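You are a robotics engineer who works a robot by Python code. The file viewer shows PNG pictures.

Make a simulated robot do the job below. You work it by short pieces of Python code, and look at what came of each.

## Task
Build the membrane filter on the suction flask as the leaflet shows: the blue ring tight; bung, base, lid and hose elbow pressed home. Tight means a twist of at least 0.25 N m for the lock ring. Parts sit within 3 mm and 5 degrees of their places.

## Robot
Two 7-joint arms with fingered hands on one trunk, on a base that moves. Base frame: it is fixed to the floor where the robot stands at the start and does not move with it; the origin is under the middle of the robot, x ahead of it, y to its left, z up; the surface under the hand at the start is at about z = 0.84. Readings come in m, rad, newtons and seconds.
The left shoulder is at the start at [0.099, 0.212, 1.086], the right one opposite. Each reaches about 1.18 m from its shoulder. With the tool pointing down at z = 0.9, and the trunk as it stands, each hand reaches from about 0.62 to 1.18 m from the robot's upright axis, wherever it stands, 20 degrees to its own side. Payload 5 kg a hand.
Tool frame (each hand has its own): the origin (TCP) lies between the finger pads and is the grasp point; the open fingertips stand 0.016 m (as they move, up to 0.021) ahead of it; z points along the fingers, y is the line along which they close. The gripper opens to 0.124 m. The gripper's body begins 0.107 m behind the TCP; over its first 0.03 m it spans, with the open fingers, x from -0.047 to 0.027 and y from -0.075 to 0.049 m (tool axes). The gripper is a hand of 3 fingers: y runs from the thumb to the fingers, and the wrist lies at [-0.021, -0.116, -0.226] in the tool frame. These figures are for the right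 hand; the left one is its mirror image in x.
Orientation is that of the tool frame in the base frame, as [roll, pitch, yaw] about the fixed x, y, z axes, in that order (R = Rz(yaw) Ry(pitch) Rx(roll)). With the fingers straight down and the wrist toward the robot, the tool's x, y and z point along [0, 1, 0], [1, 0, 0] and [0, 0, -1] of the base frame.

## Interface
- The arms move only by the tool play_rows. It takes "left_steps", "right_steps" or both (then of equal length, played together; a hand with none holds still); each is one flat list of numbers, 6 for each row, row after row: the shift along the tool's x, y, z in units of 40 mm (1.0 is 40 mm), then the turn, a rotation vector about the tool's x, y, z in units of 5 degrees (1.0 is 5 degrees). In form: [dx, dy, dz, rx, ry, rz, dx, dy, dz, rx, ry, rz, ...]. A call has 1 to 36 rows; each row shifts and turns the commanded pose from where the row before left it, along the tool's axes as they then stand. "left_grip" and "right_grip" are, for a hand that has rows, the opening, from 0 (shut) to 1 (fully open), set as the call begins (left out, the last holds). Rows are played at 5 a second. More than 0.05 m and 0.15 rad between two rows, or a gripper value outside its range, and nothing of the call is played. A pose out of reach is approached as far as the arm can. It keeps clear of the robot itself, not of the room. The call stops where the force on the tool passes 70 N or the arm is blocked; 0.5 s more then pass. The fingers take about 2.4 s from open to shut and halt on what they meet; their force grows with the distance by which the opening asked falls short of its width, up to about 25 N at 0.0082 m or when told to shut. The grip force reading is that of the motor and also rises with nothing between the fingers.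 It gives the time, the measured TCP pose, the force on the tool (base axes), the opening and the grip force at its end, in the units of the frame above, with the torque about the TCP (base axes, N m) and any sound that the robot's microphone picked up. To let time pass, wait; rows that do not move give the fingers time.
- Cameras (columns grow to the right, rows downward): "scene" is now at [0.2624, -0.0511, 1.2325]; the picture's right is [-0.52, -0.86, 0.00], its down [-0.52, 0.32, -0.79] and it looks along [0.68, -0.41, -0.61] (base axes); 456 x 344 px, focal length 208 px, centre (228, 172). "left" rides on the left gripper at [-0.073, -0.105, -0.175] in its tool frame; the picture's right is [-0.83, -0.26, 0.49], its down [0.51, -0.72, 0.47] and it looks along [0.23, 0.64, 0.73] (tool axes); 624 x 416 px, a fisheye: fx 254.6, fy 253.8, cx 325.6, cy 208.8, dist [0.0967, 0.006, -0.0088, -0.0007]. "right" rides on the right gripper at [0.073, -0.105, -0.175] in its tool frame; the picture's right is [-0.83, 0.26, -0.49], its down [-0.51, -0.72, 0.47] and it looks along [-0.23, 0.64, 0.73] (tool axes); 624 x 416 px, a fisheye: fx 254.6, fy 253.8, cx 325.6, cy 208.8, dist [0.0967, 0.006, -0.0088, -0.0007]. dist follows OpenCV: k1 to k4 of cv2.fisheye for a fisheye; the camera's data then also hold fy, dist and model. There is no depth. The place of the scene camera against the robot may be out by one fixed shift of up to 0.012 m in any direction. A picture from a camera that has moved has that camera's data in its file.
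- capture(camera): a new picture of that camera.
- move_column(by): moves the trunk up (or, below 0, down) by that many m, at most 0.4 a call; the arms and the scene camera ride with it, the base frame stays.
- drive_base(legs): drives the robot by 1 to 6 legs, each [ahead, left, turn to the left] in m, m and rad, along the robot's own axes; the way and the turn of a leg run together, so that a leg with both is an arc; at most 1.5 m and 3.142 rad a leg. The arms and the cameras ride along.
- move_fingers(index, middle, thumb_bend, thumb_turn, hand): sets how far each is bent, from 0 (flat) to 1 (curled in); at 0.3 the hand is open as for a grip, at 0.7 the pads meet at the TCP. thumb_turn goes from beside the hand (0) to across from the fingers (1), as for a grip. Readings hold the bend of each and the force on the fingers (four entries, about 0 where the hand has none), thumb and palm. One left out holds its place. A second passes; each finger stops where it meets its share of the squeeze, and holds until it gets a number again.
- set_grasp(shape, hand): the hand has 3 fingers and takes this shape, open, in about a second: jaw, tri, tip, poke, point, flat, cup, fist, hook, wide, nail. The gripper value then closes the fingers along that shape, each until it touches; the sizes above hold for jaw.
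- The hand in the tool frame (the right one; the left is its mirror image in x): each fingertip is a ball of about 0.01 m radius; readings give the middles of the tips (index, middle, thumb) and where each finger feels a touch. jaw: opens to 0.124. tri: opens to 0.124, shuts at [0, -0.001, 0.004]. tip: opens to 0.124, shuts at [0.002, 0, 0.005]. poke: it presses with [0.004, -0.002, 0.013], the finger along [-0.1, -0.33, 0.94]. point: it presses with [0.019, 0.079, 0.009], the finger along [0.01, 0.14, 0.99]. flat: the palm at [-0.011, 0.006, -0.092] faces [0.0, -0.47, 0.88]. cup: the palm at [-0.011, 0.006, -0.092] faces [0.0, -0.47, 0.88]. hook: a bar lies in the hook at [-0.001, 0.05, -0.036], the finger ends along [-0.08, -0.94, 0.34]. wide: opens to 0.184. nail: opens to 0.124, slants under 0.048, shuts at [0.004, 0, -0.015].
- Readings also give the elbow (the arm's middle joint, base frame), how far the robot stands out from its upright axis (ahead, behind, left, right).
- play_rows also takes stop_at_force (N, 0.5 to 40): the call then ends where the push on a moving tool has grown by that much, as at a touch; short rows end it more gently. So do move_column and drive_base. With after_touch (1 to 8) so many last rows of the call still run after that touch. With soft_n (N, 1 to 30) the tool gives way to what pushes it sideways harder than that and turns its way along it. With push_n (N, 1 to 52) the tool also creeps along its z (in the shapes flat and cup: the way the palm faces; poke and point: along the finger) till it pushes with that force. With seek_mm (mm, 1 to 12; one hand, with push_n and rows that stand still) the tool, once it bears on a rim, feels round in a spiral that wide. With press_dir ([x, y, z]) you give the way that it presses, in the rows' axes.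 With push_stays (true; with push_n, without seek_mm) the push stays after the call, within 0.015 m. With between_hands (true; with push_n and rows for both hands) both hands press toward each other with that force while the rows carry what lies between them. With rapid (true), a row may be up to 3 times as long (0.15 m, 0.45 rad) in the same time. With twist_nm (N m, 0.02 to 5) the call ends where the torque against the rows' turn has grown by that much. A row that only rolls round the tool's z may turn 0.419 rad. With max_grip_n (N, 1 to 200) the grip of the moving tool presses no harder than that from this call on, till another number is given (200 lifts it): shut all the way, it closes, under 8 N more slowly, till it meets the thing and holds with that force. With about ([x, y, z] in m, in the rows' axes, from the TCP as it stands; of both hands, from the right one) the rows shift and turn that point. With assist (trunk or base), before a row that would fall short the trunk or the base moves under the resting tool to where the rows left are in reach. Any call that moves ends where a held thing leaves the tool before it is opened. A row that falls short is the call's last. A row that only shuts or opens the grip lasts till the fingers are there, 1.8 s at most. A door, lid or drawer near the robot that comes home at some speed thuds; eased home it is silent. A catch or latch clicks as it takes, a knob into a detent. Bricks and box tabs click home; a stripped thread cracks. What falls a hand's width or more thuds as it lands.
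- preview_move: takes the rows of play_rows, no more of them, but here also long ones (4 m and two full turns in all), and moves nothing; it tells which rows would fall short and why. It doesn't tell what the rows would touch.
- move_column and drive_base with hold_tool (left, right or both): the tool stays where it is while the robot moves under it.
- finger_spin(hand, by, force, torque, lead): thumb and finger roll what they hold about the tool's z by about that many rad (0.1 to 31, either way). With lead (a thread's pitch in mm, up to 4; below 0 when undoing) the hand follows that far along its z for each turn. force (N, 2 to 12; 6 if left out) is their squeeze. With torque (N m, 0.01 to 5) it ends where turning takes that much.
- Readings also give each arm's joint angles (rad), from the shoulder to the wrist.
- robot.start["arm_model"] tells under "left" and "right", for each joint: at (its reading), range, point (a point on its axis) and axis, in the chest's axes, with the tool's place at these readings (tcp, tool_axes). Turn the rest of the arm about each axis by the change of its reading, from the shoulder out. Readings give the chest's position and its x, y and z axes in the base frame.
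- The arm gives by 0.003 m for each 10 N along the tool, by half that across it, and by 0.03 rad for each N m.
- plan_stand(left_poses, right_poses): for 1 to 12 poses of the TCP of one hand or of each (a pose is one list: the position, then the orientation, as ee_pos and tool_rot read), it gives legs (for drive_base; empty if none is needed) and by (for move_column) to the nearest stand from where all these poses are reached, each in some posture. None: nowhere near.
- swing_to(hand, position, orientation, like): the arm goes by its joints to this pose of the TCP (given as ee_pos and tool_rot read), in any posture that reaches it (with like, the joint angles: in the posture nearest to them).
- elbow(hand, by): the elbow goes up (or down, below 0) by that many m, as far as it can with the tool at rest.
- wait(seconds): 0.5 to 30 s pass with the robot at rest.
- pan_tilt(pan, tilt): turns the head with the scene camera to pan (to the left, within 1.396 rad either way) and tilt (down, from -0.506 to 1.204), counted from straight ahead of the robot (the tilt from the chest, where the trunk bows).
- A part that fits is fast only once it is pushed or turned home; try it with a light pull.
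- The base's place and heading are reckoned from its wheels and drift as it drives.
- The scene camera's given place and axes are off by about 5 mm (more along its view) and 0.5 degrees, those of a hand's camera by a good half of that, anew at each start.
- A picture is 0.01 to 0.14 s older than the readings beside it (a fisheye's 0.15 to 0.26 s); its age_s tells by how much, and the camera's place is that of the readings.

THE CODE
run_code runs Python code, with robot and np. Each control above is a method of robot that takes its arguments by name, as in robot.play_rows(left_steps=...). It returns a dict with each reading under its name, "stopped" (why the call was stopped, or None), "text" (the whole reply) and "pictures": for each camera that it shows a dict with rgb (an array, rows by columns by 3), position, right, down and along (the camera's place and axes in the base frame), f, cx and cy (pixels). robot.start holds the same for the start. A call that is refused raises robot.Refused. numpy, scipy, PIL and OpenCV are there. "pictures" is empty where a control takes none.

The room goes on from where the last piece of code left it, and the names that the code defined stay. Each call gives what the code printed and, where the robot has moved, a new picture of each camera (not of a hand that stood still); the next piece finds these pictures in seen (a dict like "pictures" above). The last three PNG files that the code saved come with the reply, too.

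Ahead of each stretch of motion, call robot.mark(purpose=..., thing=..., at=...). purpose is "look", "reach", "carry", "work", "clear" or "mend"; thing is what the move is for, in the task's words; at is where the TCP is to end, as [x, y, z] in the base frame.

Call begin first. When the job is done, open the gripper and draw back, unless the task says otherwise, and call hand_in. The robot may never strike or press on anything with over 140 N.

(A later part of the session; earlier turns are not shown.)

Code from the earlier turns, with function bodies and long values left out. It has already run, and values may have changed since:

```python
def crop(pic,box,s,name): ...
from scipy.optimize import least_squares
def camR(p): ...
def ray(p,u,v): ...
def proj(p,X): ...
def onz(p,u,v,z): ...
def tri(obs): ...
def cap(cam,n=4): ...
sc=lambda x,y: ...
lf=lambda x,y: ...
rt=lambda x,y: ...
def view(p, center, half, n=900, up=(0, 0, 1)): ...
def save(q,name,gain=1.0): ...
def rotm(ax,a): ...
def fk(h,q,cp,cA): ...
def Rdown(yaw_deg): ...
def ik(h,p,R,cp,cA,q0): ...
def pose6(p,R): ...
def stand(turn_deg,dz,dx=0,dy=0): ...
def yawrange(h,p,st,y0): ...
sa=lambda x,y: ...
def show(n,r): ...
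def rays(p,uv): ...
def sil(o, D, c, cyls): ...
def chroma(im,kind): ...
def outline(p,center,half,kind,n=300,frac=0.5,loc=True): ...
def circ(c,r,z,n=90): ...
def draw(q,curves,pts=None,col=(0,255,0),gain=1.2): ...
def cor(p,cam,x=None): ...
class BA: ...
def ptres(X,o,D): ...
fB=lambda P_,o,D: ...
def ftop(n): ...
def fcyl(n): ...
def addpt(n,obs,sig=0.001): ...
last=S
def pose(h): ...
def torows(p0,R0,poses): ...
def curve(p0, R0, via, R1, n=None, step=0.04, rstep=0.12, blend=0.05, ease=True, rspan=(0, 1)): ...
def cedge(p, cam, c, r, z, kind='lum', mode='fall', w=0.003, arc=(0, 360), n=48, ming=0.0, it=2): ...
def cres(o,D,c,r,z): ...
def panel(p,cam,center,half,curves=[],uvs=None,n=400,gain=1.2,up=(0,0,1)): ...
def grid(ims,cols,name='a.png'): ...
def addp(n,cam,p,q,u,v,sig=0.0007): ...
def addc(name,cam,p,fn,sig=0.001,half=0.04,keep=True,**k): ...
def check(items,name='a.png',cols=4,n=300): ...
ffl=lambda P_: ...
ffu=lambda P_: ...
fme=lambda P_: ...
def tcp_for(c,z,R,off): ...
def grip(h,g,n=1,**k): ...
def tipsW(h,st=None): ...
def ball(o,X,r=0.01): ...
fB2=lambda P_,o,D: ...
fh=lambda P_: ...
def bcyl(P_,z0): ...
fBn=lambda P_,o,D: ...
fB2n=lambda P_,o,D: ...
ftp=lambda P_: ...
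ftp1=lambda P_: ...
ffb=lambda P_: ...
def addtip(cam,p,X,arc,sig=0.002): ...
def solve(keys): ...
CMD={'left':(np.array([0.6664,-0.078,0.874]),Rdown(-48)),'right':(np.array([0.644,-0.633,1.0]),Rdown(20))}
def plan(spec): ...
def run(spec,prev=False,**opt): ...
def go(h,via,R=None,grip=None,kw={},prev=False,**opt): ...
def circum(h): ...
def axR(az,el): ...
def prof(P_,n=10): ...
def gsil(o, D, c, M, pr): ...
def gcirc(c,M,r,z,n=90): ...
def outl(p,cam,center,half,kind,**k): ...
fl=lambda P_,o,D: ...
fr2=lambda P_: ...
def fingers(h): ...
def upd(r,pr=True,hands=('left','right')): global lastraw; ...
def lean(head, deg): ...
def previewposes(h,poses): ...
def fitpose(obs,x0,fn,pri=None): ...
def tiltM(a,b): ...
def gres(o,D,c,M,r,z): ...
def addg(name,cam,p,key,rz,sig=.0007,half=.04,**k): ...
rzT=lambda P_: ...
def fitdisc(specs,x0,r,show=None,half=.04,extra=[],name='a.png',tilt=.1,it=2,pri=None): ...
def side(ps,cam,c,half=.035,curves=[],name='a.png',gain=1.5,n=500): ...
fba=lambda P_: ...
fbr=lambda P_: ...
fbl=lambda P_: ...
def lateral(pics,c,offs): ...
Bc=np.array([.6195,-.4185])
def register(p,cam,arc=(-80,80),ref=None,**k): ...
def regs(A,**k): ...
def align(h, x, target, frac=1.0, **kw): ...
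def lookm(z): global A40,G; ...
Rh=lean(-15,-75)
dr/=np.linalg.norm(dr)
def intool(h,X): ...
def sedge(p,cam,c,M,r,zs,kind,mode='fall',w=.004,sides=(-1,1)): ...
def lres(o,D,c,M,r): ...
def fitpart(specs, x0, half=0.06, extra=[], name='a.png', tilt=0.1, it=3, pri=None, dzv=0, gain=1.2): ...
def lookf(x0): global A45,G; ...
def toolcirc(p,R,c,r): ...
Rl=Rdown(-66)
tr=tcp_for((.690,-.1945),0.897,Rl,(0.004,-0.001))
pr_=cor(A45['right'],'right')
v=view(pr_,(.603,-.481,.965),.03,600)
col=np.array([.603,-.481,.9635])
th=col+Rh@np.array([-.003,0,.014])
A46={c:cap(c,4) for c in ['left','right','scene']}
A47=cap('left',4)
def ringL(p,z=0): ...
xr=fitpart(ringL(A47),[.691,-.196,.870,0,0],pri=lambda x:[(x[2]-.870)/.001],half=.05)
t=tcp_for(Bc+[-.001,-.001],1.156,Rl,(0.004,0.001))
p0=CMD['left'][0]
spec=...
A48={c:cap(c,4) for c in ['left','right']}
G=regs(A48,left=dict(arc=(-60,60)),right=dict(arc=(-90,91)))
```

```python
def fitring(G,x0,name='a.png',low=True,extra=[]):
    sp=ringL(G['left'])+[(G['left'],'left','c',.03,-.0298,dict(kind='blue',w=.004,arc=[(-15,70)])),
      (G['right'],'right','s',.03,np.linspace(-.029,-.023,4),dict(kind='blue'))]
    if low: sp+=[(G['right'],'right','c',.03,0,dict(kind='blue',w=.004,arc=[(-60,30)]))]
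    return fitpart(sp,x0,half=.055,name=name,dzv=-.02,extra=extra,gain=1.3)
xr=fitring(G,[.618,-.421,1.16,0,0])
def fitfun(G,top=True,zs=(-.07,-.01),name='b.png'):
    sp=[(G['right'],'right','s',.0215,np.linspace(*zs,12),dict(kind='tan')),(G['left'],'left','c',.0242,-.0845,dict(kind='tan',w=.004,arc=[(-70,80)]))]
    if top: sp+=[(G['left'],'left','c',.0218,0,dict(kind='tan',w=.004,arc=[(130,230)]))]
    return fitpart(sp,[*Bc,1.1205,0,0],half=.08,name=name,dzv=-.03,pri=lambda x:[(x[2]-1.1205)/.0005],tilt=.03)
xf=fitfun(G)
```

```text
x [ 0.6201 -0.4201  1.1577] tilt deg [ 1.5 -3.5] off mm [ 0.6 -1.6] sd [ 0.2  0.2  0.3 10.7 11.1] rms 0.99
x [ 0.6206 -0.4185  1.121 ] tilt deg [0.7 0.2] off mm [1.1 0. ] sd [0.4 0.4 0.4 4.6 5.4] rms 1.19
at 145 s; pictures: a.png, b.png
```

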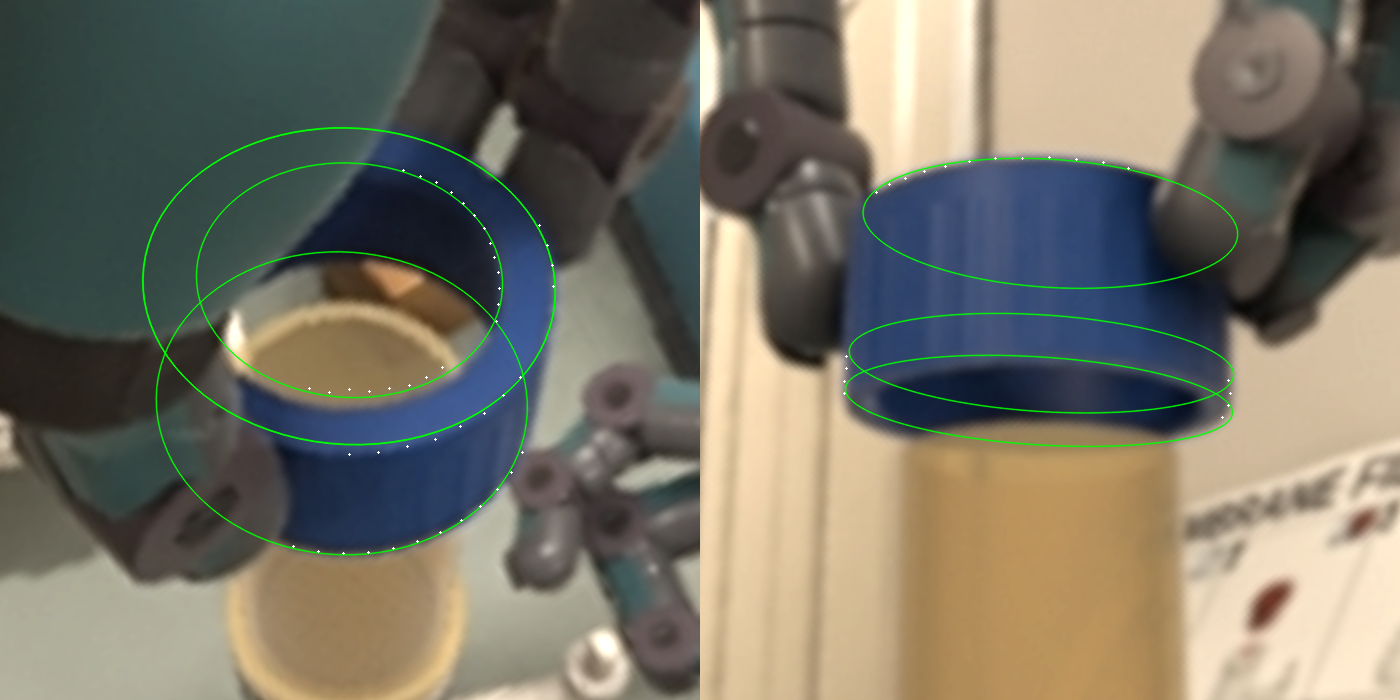

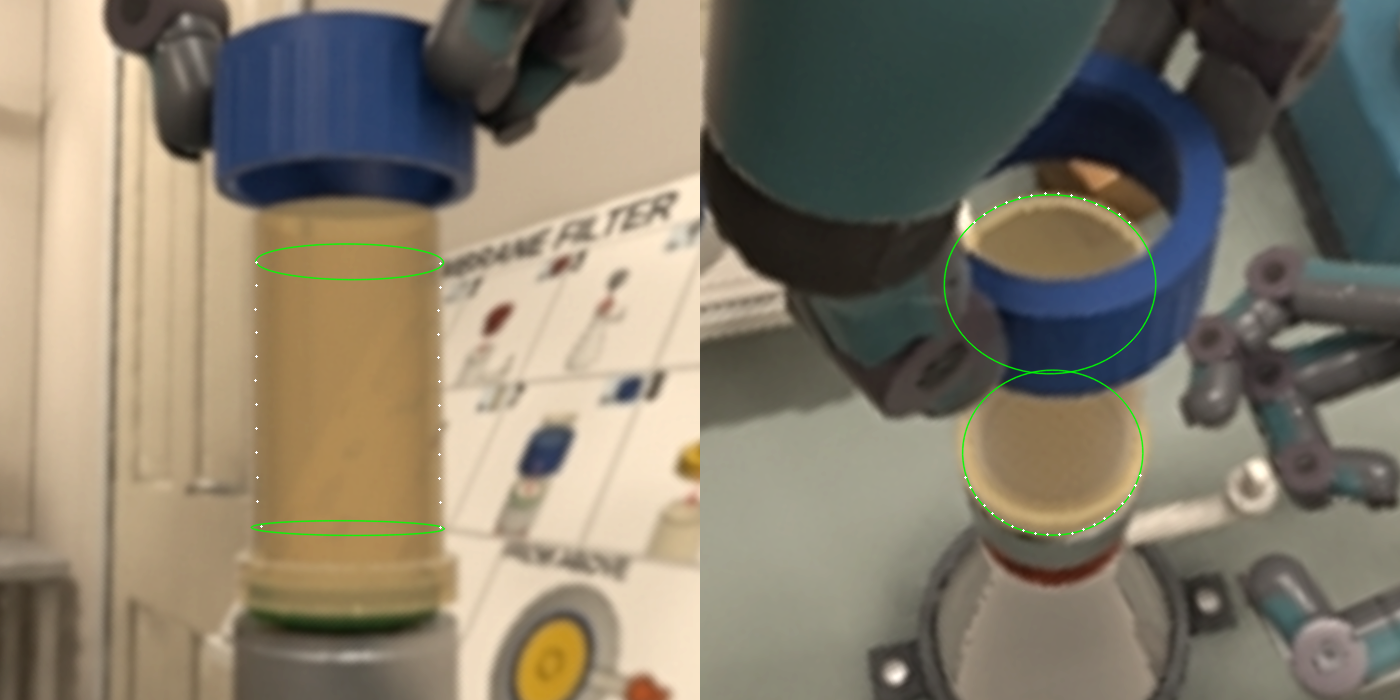

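```python
def fitring(G,x0,name='a.png',low=True,tilt=.015,topR=True):
    L,Rr_=G['left'],G['right']
    sp=[(L,'left','c',.03,0,dict(kind='blue',w=.003,arc=[(80,112)])),(L,'left','c',.03,0,dict(kind='lum',w=.003,arc=[(0,60)])),
        (L,'left','c',.0223,0,dict(kind='blue',w=.003,mode='rise',arc=[(-15,50)])),(L,'left','c',.0223,0,dict(kind='lum',w=.003,mode='rise',arc=[(95,150)])),
        (L,'left','c',.03,-.0298,dict(kind='blue',w=.004,arc=[(-10,60)])),(L,'left','s',.03,np.linspace(-.022,-.004,5),dict(kind='blue',sides=(1,))),
        (Rr_,'right','s',.03,np.linspace(-.029,-.025,4),dict(kind='blue')),(Rr_,'right','c',.03,0,dict(kind='blue',w=.004,arc=[(-60,30)],sig=.002))]
    return fitpart(sp,x0,half=.055,name=name,dzv=-.02,gain=1.3,tilt=tilt)
xr=fitring(G,[.619,-.42,1.159,0,0]); print((xr[:2]-xf[:2])*1e3)
```

```text
x [ 0.6192 -0.4189  1.1587] tilt deg [-0.2 -0.8] off mm [-0.3 -0.4] sd [ 0.2  0.2  0.4  7.5 11.5] rms 0.49
[-1.4209 -0.464 ]
at 145 s; pictures: a.png
```

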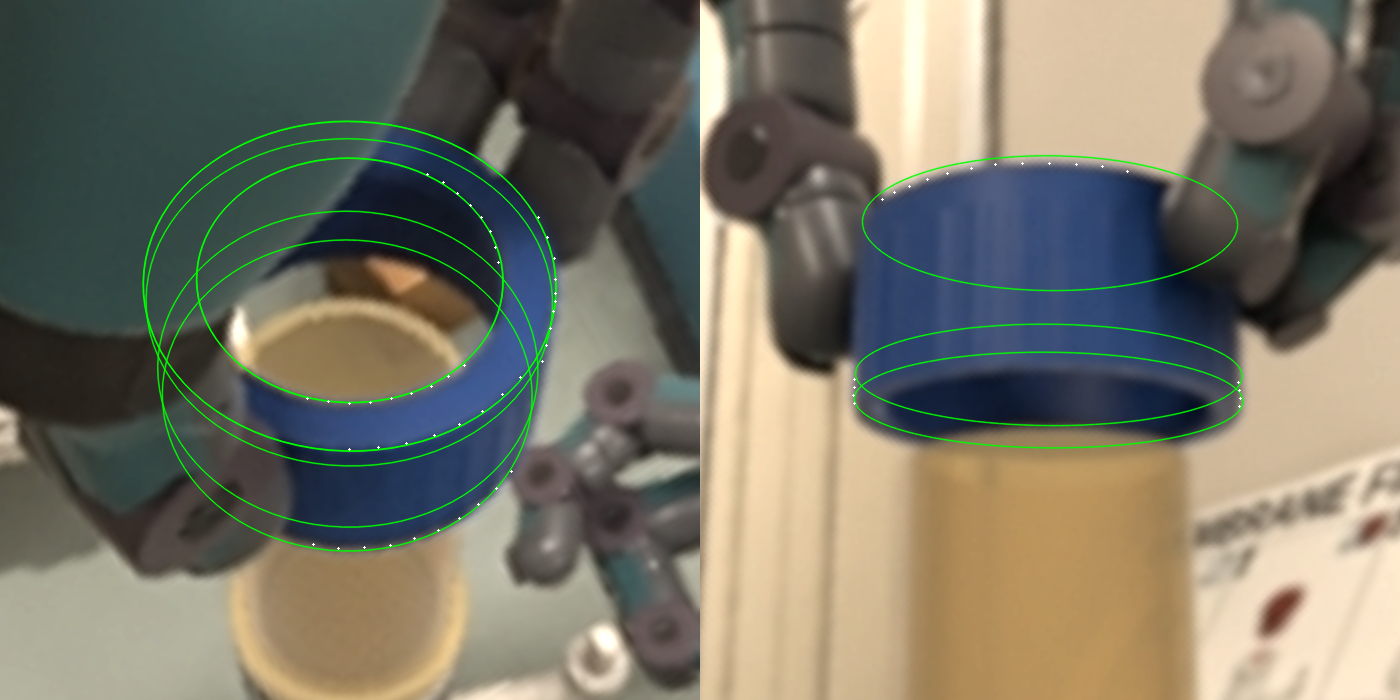

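```python
p0=CMD['left'][0]; d=np.array([.0016,.0004,0])
go('left',[p0+d+[0,0,-.005],p0+d+[0,0,-.030]],kw=dict(n=8,ease=False,blend=.003),stop_at_force=2.5)
def lookr(z):
    global A49,G
    A49={c:cap(c,4) for c in ['left','right']}
    G=regs(A49,left=dict(arc=(-60,60)),right=dict(arc=(-90,91)))
    return fitring(G,[*Bc,z,0,0])
xr=lookr(pose('left')[0][2]+.003)
grid([panel(G[c],c,np.r_[Bc,1.115],.045,[],n=700,gain=1.4) for c in ['left','right']],2,'b.png')
```

```text
stopped: None t 147.0
  left [ 0.6164 -0.4203  1.1253] head -66.3 tilt 0.12 F [0.3, 0.5, 0.4] T [-0.01, 0.01, 0.02] w 0.0519 g 15.0
  | left joints allow a turn about the tool's z of: [1.396, -1.571]
  err mm [ 0.4 -0.5 -0.7]
left reg mm [2.5 1.2 0.7] rms 0.35 24
right reg mm [ 0.1 -0.6 -1.1] rms 0.33 37
x [ 0.6206 -0.4183  1.128 ] tilt deg [-0.2  0.2] off mm [1.1 0.2] sd [0.2 0.2 0.4 7.4 9.6] rms 0.72
at 147 s; pictures: scene, left, a.png, b.png
```

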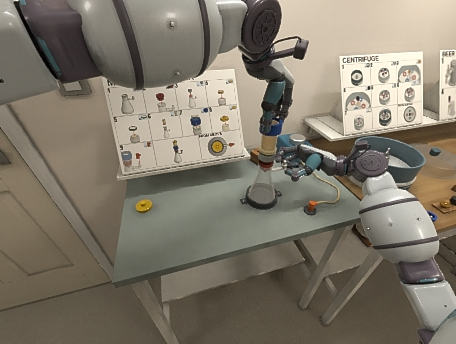

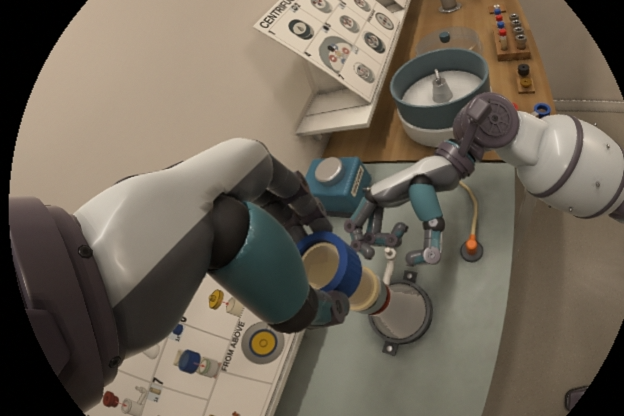

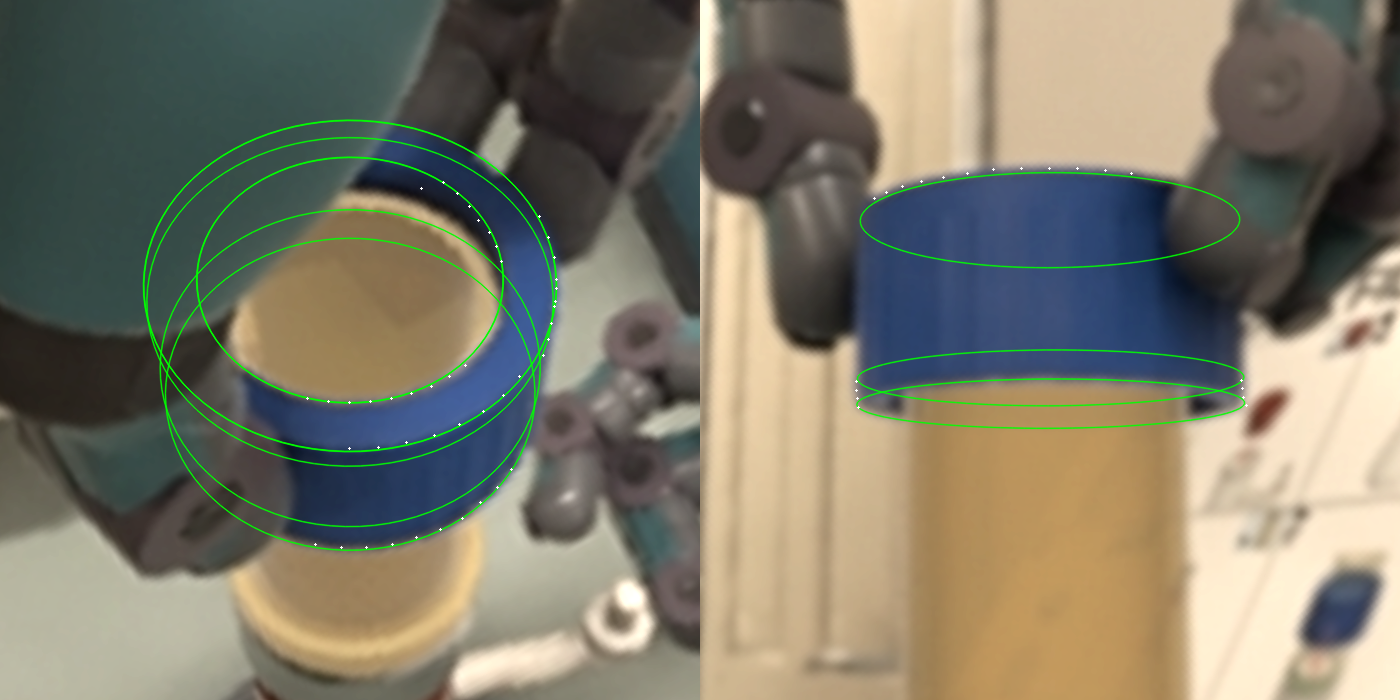

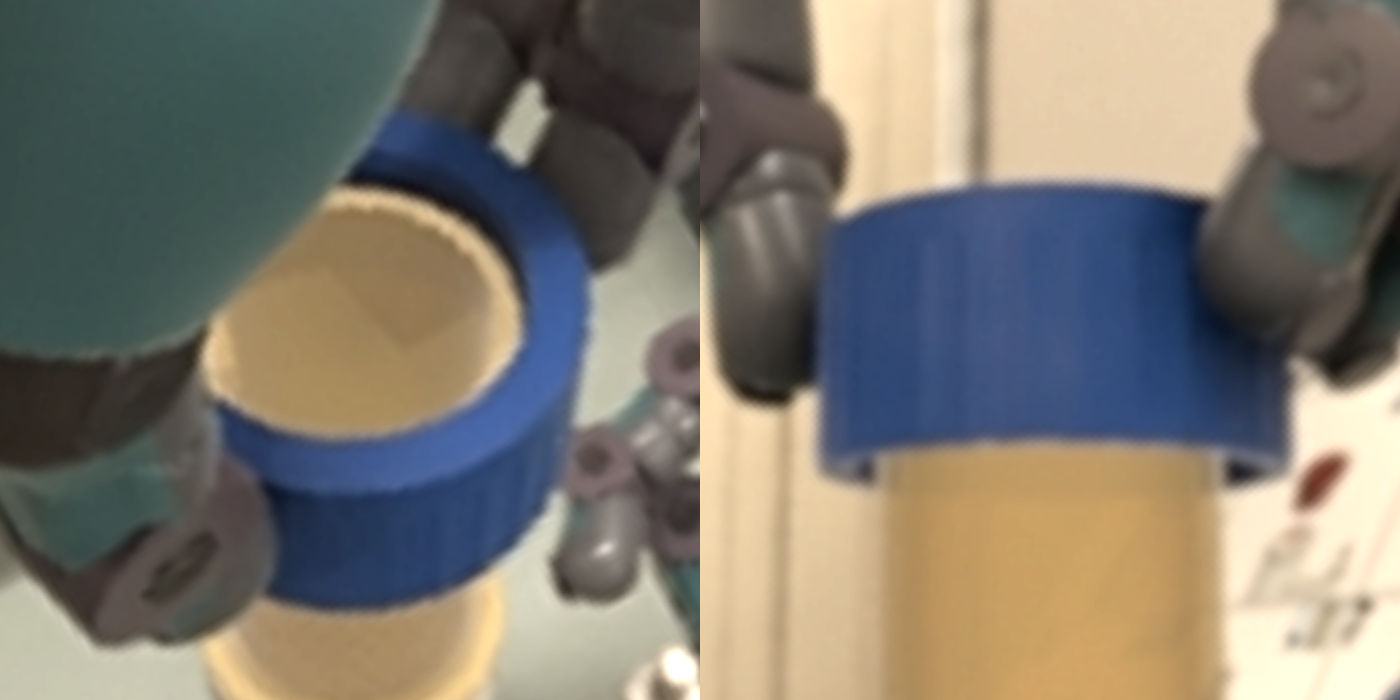

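```python
p0=CMD['left'][0]
go('left',[p0+[0,0,-.012],p0+[-.0005,0,-.050]],kw=dict(n=14,ease=False,blend=.003),stop_at_force=2.5); fingers('left')
xr=lookr(pose('left')[0][2]+.003)
grid([panel(G['left'],'left',np.r_[Bc,1.06],.06,[],n=700,gain=1.4),panel(G['right'],'right',np.r_[Bc,1.08],.08,[],n=700,gain=1.2)],2,'b.png')
```

```text
stopped: None t 150.3
  left [ 0.6153 -0.4222  1.0751] head -66.3 tilt 0.12 F [0.9, -0.8, -0.3] T [0.0, 0.0, 0.0] w 0.0507 g 14.2
  | left joints allow a turn about the tool's z of: [1.396, -1.571]
  err mm [-0.2 -2.4 -0.9]
  tips [[-0.0091, 0.0343, 0.0051], [0.0155, 0.0353, 0.0053], [0.0, -0.0361, 0.0035]] ff [9.1, 5.4, 0.0, 0.1, 13.8, 0.1] bend [0.54, 0.53, 0.53, 1.0] touch [[-0.0062, 0.0282, 0.0049], [0.0122, 0.0292, 0.0051], [-0.0001, -0.0292, 0.0031]]
left reg mm [ 0.   3.5 -0.8] rms 0.17 24
right reg mm [-0.4 -0.6 -1.8] rms 0.21 37
x [ 0.6195 -0.418   1.0779] tilt deg [-0.1  0.2] off mm [-0.   0.5] sd [ 0.2  0.2  0.4  6.6 11.1] rms 0.77
at 150 s; pictures: scene, left, a.png, b.png
```

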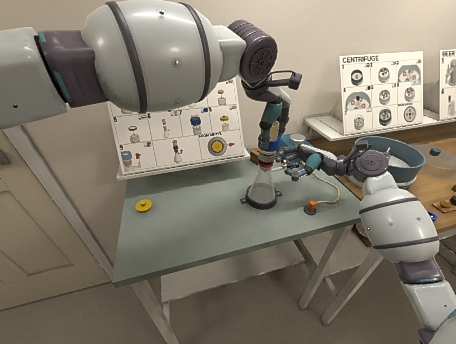

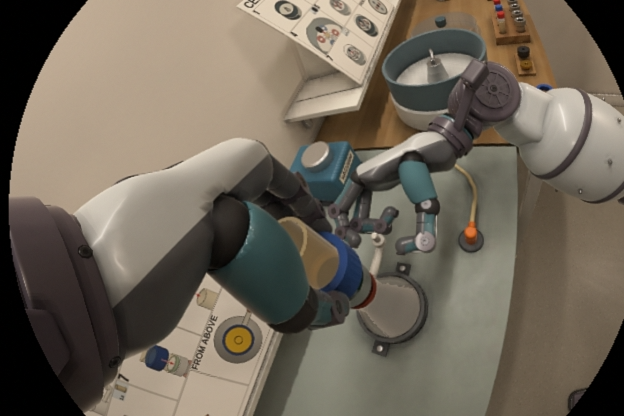

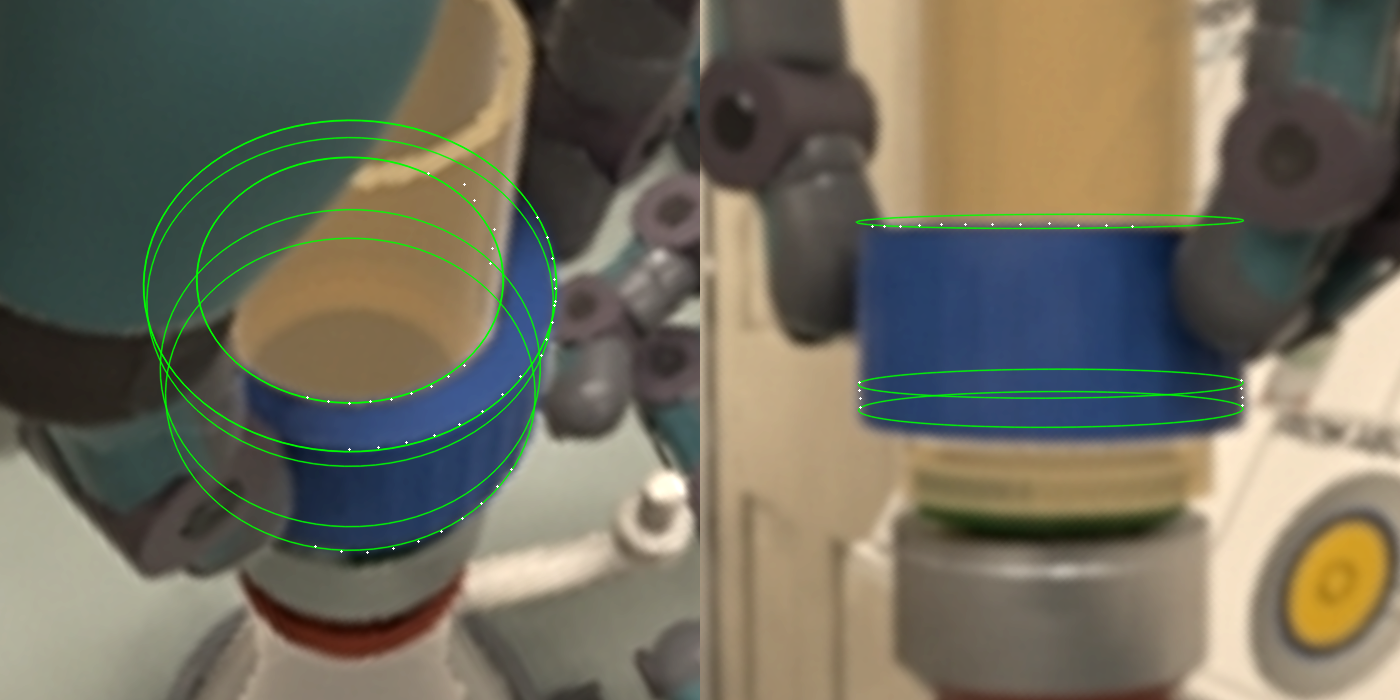

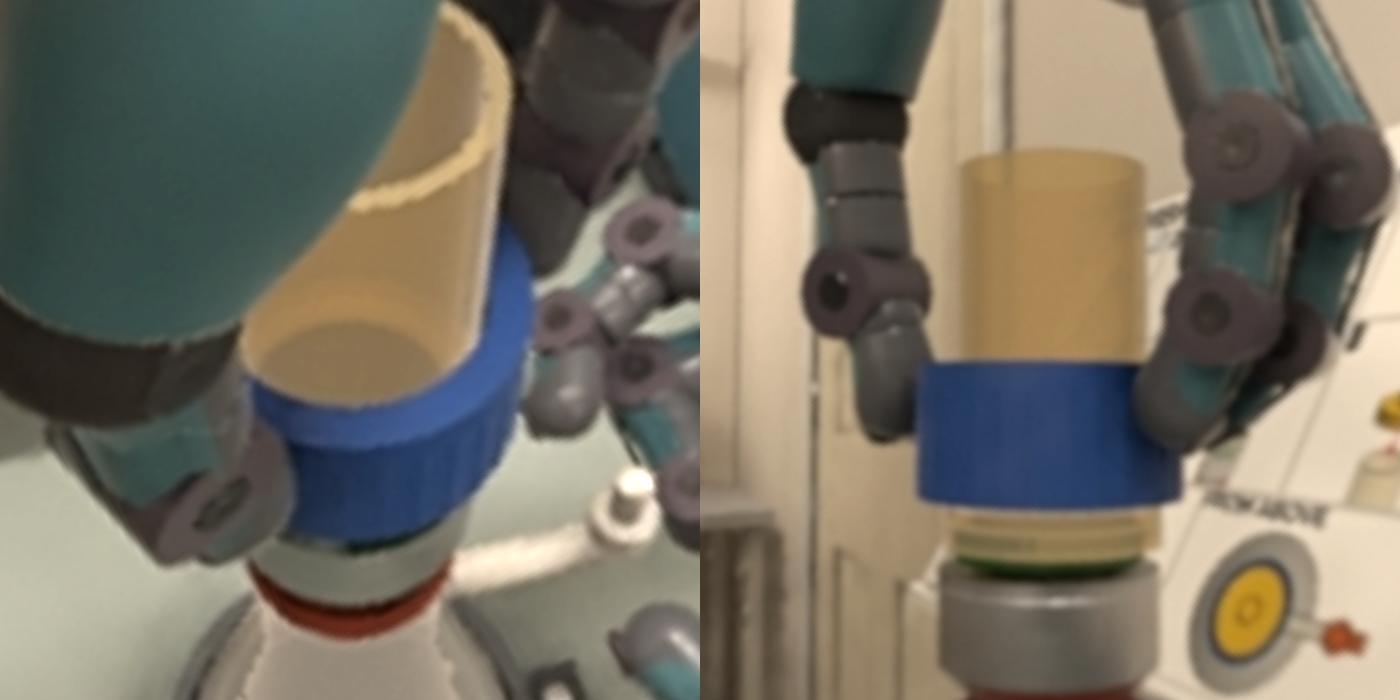

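```python
p0=CMD['left'][0]
go('left',[p0+[0,-.0003,-.036]],kw=dict(n=14,ease=False),stop_at_force=3.5); fingers('left')
xr=lookr(pose('left')[0][2]+.003)
grid([panel(G['left'],'left',np.r_[Bc,1.06],.08,[],n=700,gain=1.4),panel(G['right'],'right',np.r_[Bc,1.07],.09,[],n=700,gain=1.2)],2,'b.png')
```

```text
stopped: stopped in row 10 (left hand): the force on the tool changed by as much as was asked; the commanded pose now lies on the row's line, as far along as the tool got t 152.8
  left [ 0.6168 -0.4207  1.0539] head -66.3 tilt 0.27 F [-0.7, 0.1, 1.0] T [-0.04, -0.07, -0.03] w 0.0509 g 15.2
  | left joints allow a turn about the tool's z of: [1.396, -1.571] | stopped in row 10 (left hand): the force on the tool changed by as much as was asked; the commanded pose now lies on the row's line, as far along as the tool got
  (cmd resynced)
  tips [[-0.0091, 0.0343, 0.0051], [0.0146, 0.0345, 0.0053], [0.0, -0.0361, 0.0035]] ff [9.1, 5.5, 0.0, 0.0, 13.9, 0.1] bend [0.54, 0.53, 0.53, 1.0] touch [[-0.0062, 0.0275, 0.0053], [0.0118, 0.0293, 0.0056], [-0.0001, -0.0291, 0.0035]]
left reg mm [-0.2  3.6 -1. ] rms 0.21 24
right reg mm [-1.   0.3 -1.2] rms 0.27 37
x [ 0.6196 -0.418   1.0578] tilt deg [-0.1  0.3] off mm [0.1 0.5] sd [ 0.2  0.3  0.6  7.6 11.5] rms 1.01
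at 153 s; pictures: scene, left, a.png, b.png
```

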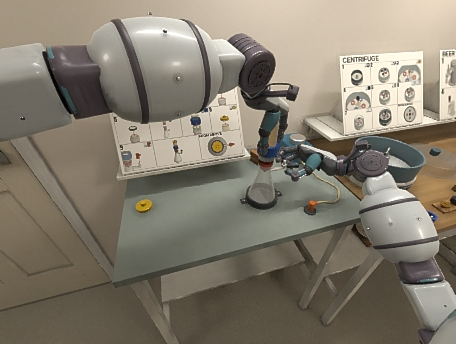

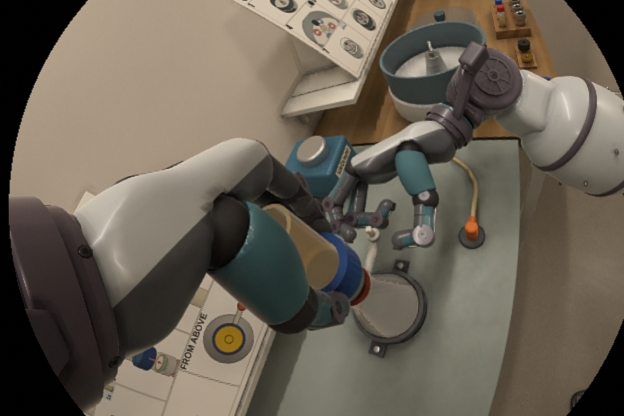

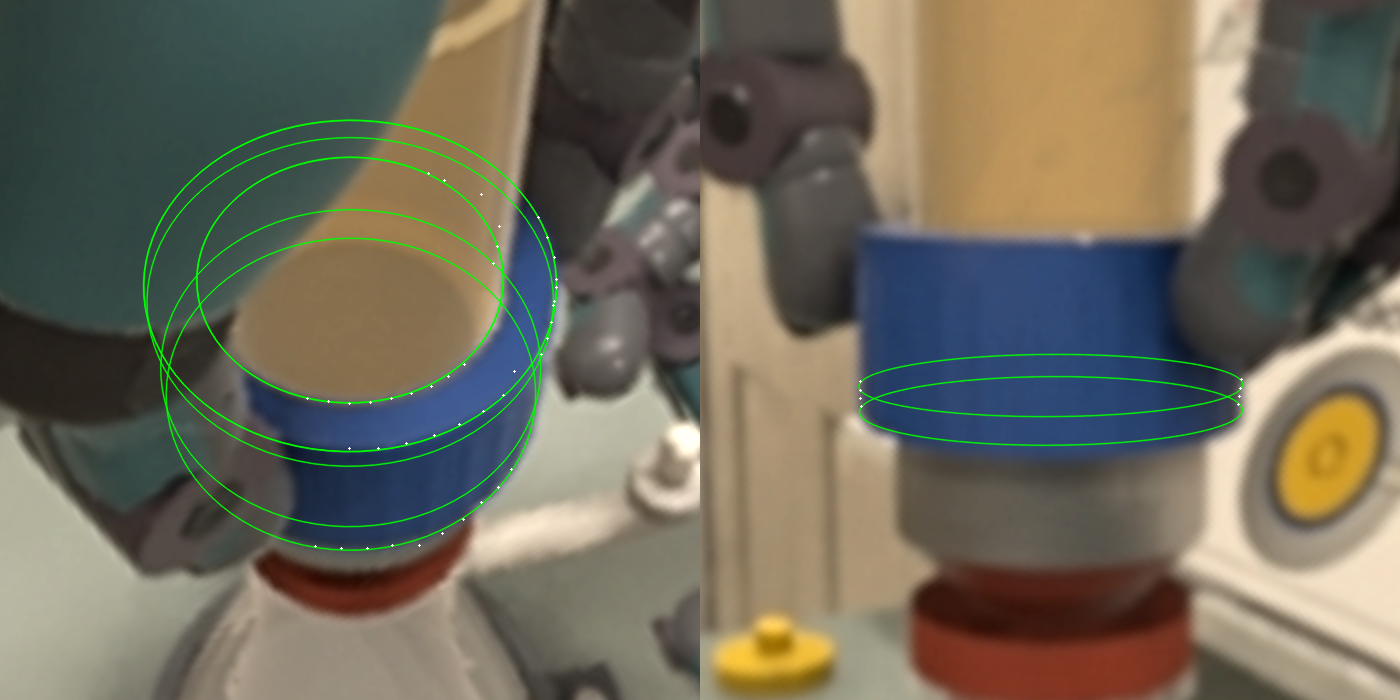

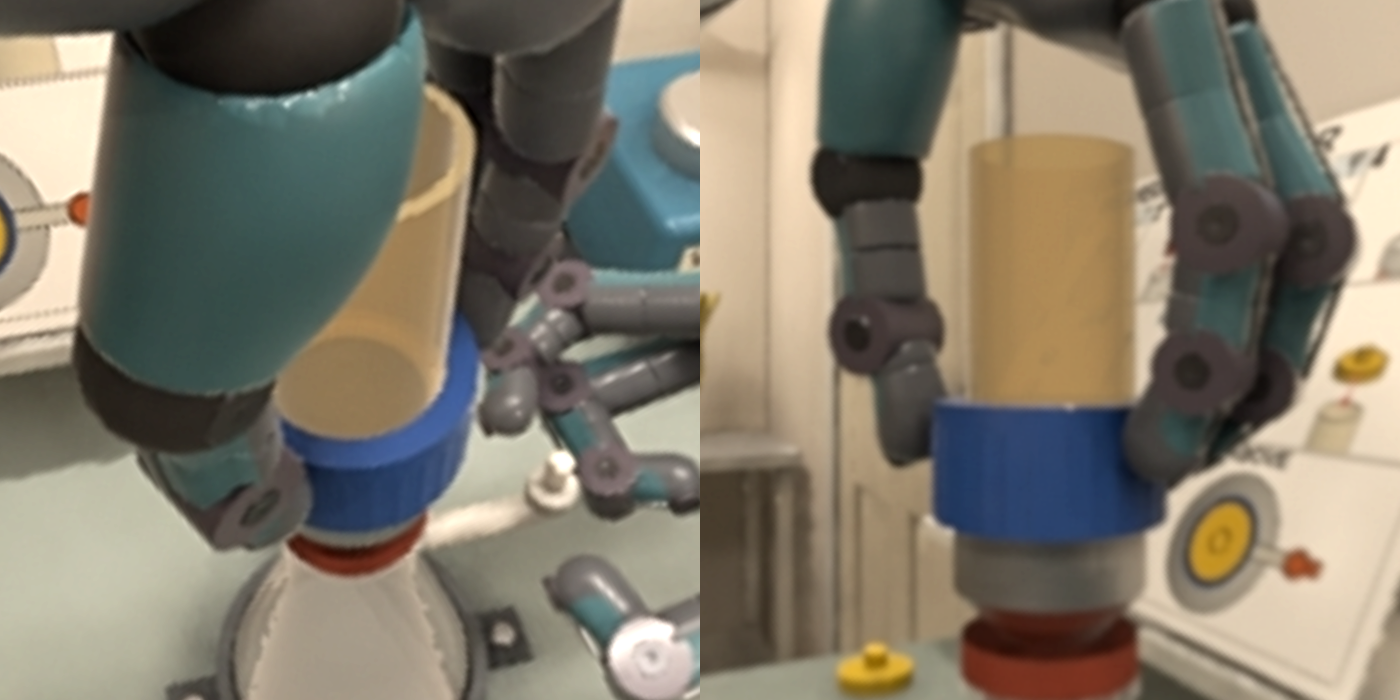

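```python
robot.mark(purpose='work',thing='flask side arm (hold against turning)',at=pose('right')[0].tolist())
grip('right',0.012/0.124,2,max_grip_n=4)
A50={c:cap(c,3) for c in ['left','right']}
grid([panel(A50[c],c,col,.045,[],n=600,gain=1.1) for c in ['right','left']],2)
```

```text
stopped: None t 154.8
  right [ 0.6071 -0.468   0.9605] head -15.1 tilt 74.72 F [-2.4, -0.2, -1.0] T [0.01, 0.0, -0.03] w 0.0131 g 0.1
  | right joints allow a turn about the tool's z of: [2.967, -2.967]
  tips [[0.0054, 0.017, -0.0139], [-0.0136, -0.006, -0.0584], [0.0037, -0.0169, -0.0157]] ff [0.3, 0.0, 0.1, 0.1, 1.6, 0.1] bend [0.73, 0.94, 0.5, 1.0] touch [None, None, [0.0025, -0.0066, -0.0174]]
at 155 s; pictures: scene, right, a.png
```

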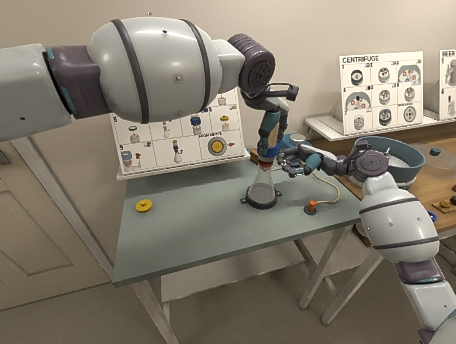

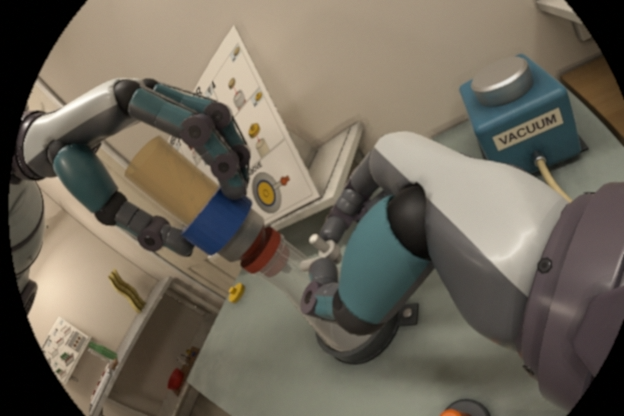

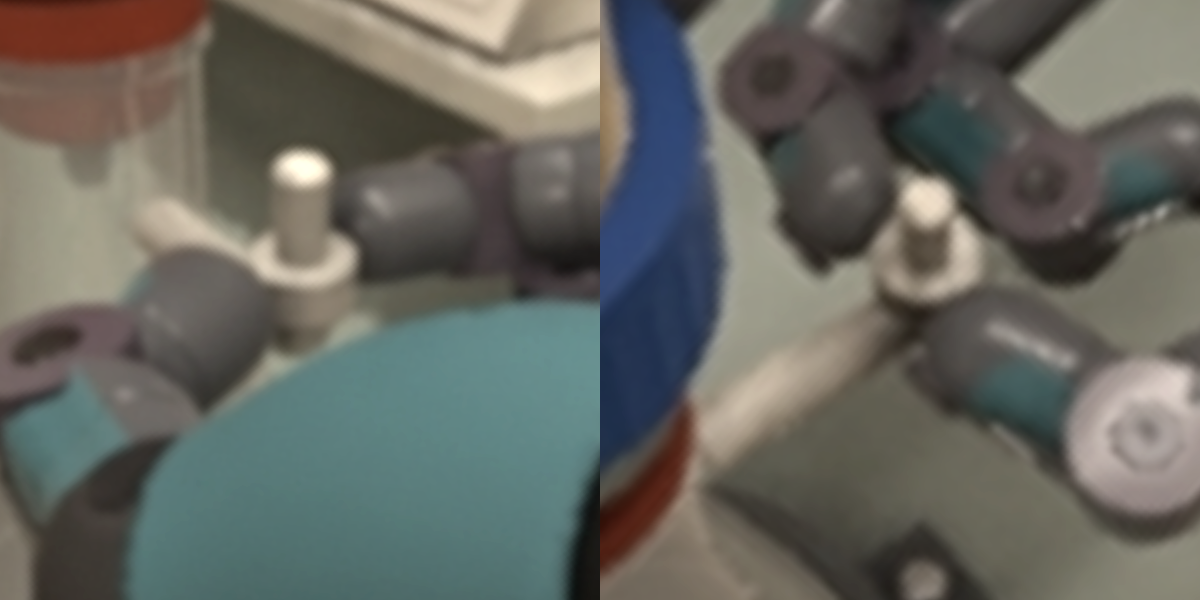

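```python
robot.mark(purpose='work',thing='lock ring',at=pose('left')[0].tolist())
def ringstate(tag=''):
    global A51,G
    A51={c:cap(c,3) for c in ['right']}; G={'right':register(A51['right'],'right',arc=(-90,91))}
    p=G['right']; zz=[]
    for z0 in [ringz]:
        uv=cedge(p,'right',Bc,.03,z0-.0298,kind='blue',w=.006,arc=(-50,51),n=72); pc=cor(p,'right'); D=rays(pc,uv)
        s=least_squares(lambda t:cres(pc['position'],D,Bc,.03,t[0])/.0003,[z0-.0298],loss='soft_l1',x_scale=.001)
    print(tag,'ring bottom z %.4f'%s.x[0],len(uv))
    grid([panel(p,'right',np.r_[Bc,1.05],.09,[circ(Bc,.03,s.x[0])],n=700,gain=1.2),panel(p,'right',np.r_[Bc,1.0]+dr*.02,.05,[],n=700,gain=1.2)],2); return s.x[0]+.0298
ringz=1.057; ringz=ringstate('before')
def turn(deg,step=5,**k):
    n=int(round(abs(deg)/step)); rows=[0,0,0,0,0,deg/n/5]*n
    r=upd(robot.play_rows(left_steps=rows,about=[0.004,0.001,0],**k)); CMD['left']=pose('left'); fingers('left'); fingers('right'); return r
print(robot.preview_move(left_steps=[0,0,0,0,0,2]*8)['text'])
turn(80,push_n=4,twist_nm=0.3)
ringz=ringstate('after')
```

```text
right reg mm [-0.9  0.3 -0.9] rms 0.31 37
before ring bottom z 1.0275 21
every row is in reach
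left fingertips at the last pose, as now bent (base frame): [[0.583, -0.432, 1.05], [0.596, -0.453, 1.05], [0.647, -0.4, 1.052]]
stopped: None t 158.5
  left [ 0.6177 -0.4168  1.0544] head -146.3 tilt 0.36 F [1.3, 0.2, 3.7] T [-0.02, 0.0, 0.04] w 0.0509 g 14.7
  right [ 0.6072 -0.468   0.9604] head -15.1 tilt 74.72 F [-0.9, 0.2, 0.3] T [-0.02, -0.03, -0.03] w 0.0123 g 0.0
  | left joints allow a turn about the tool's z of: [0.0, -2.967]
  tips [[-0.0091, 0.0343, 0.0051], [0.0146, 0.0345, 0.0053], [0.0, -0.0361, 0.0035]] ff [8.6, 5.6, 0.1, 0.0, 14.5, 0.0] bend [0.54, 0.53, 0.53, 1.0] touch [[-0.0056, 0.0271, 0.0048], [0.0113, 0.0287, 0.0047], [-0.0001, -0.0297, 0.0026]]
  tips [[0.0039, 0.0161, -0.0145], [-0.0125, -0.004, -0.0571], [0.0037, -0.0169, -0.0157]] ff [0.9, 0.0, 0.0, 0.0, 1.7, 0.0] bend [0.73, 0.93, 0.5, 1.0] touch [[0.0046, 0.0081, -0.0174], None, [0.0017, -0.0061, -0.0179]]
right reg mm [-1.7  1.2 -0.8] rms 0.22 37
after ring bottom z 1.0269 21
at 158 s; pictures: scene, left, a.png
```

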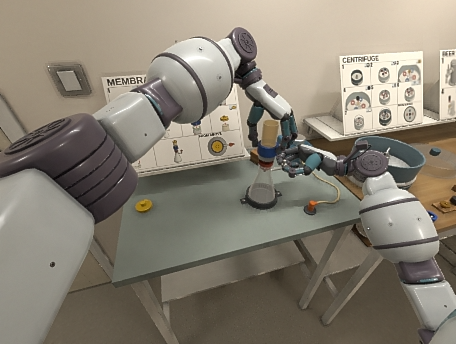

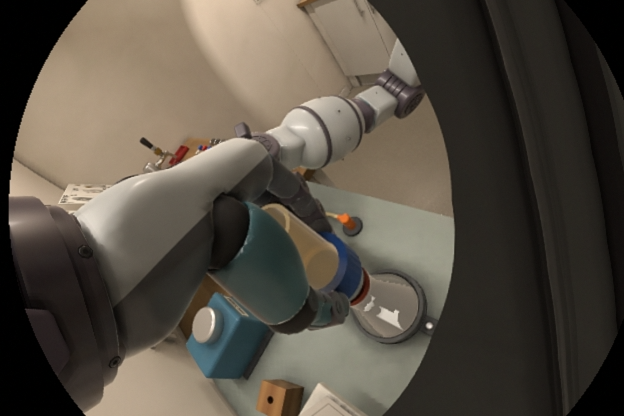

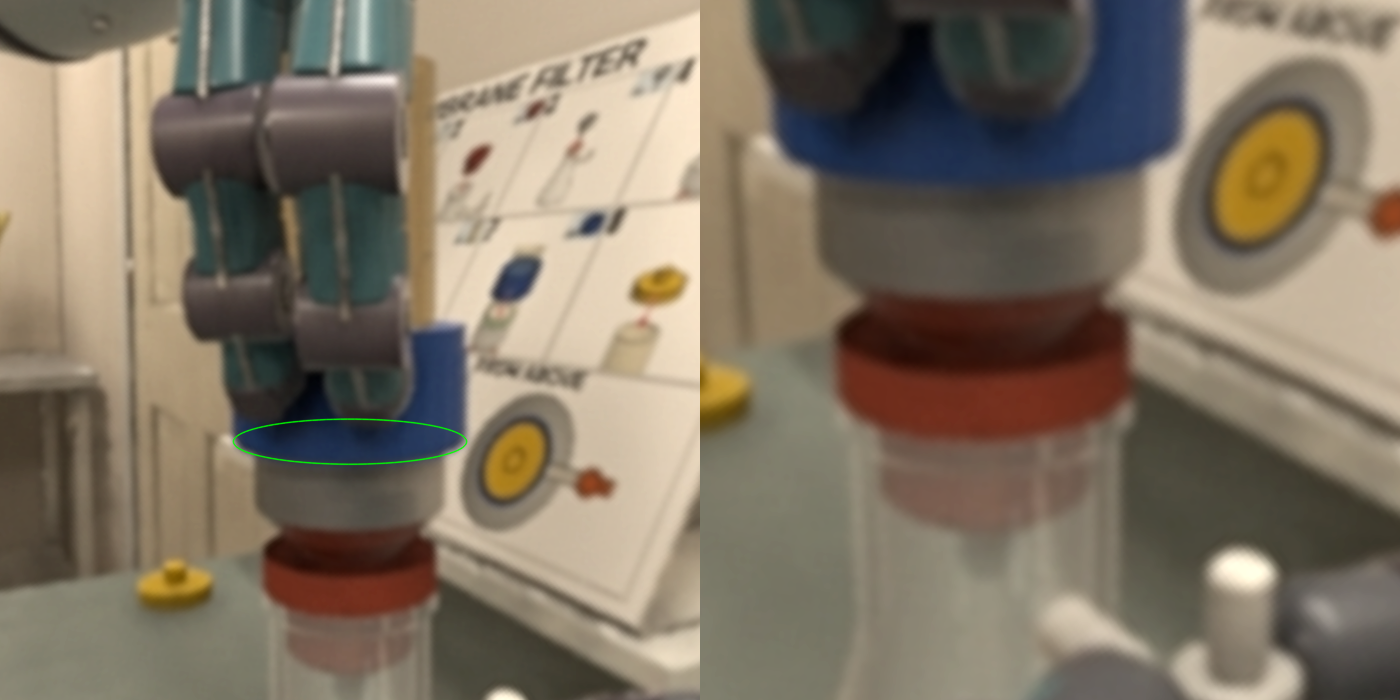

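```python
def back(deg,dz=0.0):
    grip('left',0.072/0.124,1)
    n=int(np.ceil(deg/8.0)); w=np.ones(n); rows=[]
    for i in range(n): rows+=[0,0,-dz/.04/n,0,0,-deg/n/5]
    r=upd(robot.play_rows(left_steps=rows,about=[0.004,0.001,0]),hands=('left',)); CMD['left']=pose('left'); fingers('left'); return r
def ringInHand():
    global A52
    A52=cap('left',3); p,R=pose('left'); x0=p+R@np.array([.004,.001,-.004])
    sp=[(A52,'left','c',.03,0,dict(kind='lum',w=.004,arc=[(0,60)])),(A52,'left','c',.0223,0,dict(kind='blue',w=.004,mode='rise',arc=[(-30,60)])),(A52,'left','c',.03,-.0298,dict(kind='blue',w=.004,arc=[(-30,60)])),(A52,'left','s',.03,np.linspace(-.022,-.002,6),dict(kind='blue',sides=(1,)))]
    x=fitpart(sp,[*x0,0,0],half=.055,name='b.png',dzv=-.01,tilt=.002,pri=lambda x:[(x[2]-ringz)/.0005],gain=1.4); e=intool('left',x); print('ring in tool',e); return e
back(160,0.0005)
e=ringInHand()
```

```text
stopped: None t 160.3
  left [ 0.6176 -0.4167  1.0544] head -146.3 tilt 0.36 F [-0.4, 0.6, 0.3] T [0.01, -0.03, 0.0] w 0.069 g 0.0
  | left joints allow a turn about the tool's z of: [0.0, -2.967]
  tips [[-0.0094, 0.0447, 0.0054], [0.0148, 0.0454, 0.0051], [0.0002, -0.0467, 0.0025]] ff [0.1, 0.0, 0.0, 0.0, 0.0, 0.0] bend [0.47, 0.47, 0.49, 1.0] touch None
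stopped: None t 164.9
  left [ 0.6202 -0.4246  1.0544] head 13.9 tilt 0.12 F [0.5, 0.8, -0.5] T [-0.04, 0.03, 0.02] w 0.0697 g 0.1
  | left joints allow a turn about the tool's z of: [2.793, -0.175]
  tips [[-0.0094, 0.0447, 0.0054], [0.0148, 0.0454, 0.0051], [0.0002, -0.0467, 0.0025]] ff [0.1, 0.0, 0.0, 0.1, 0.0, 0.0] bend [0.47, 0.47, 0.49, 1.0] touch None
x [ 0.6196 -0.4199  1.0566] tilt deg [0. 0.] off mm [ 0.1 -1.4] sd [0.3 0.2 0.5 2.  2. ] rms 0.47
ring in tool [ 0.0047  0.0005 -0.0022]
at 165 s; pictures: scene, left, b.png
```

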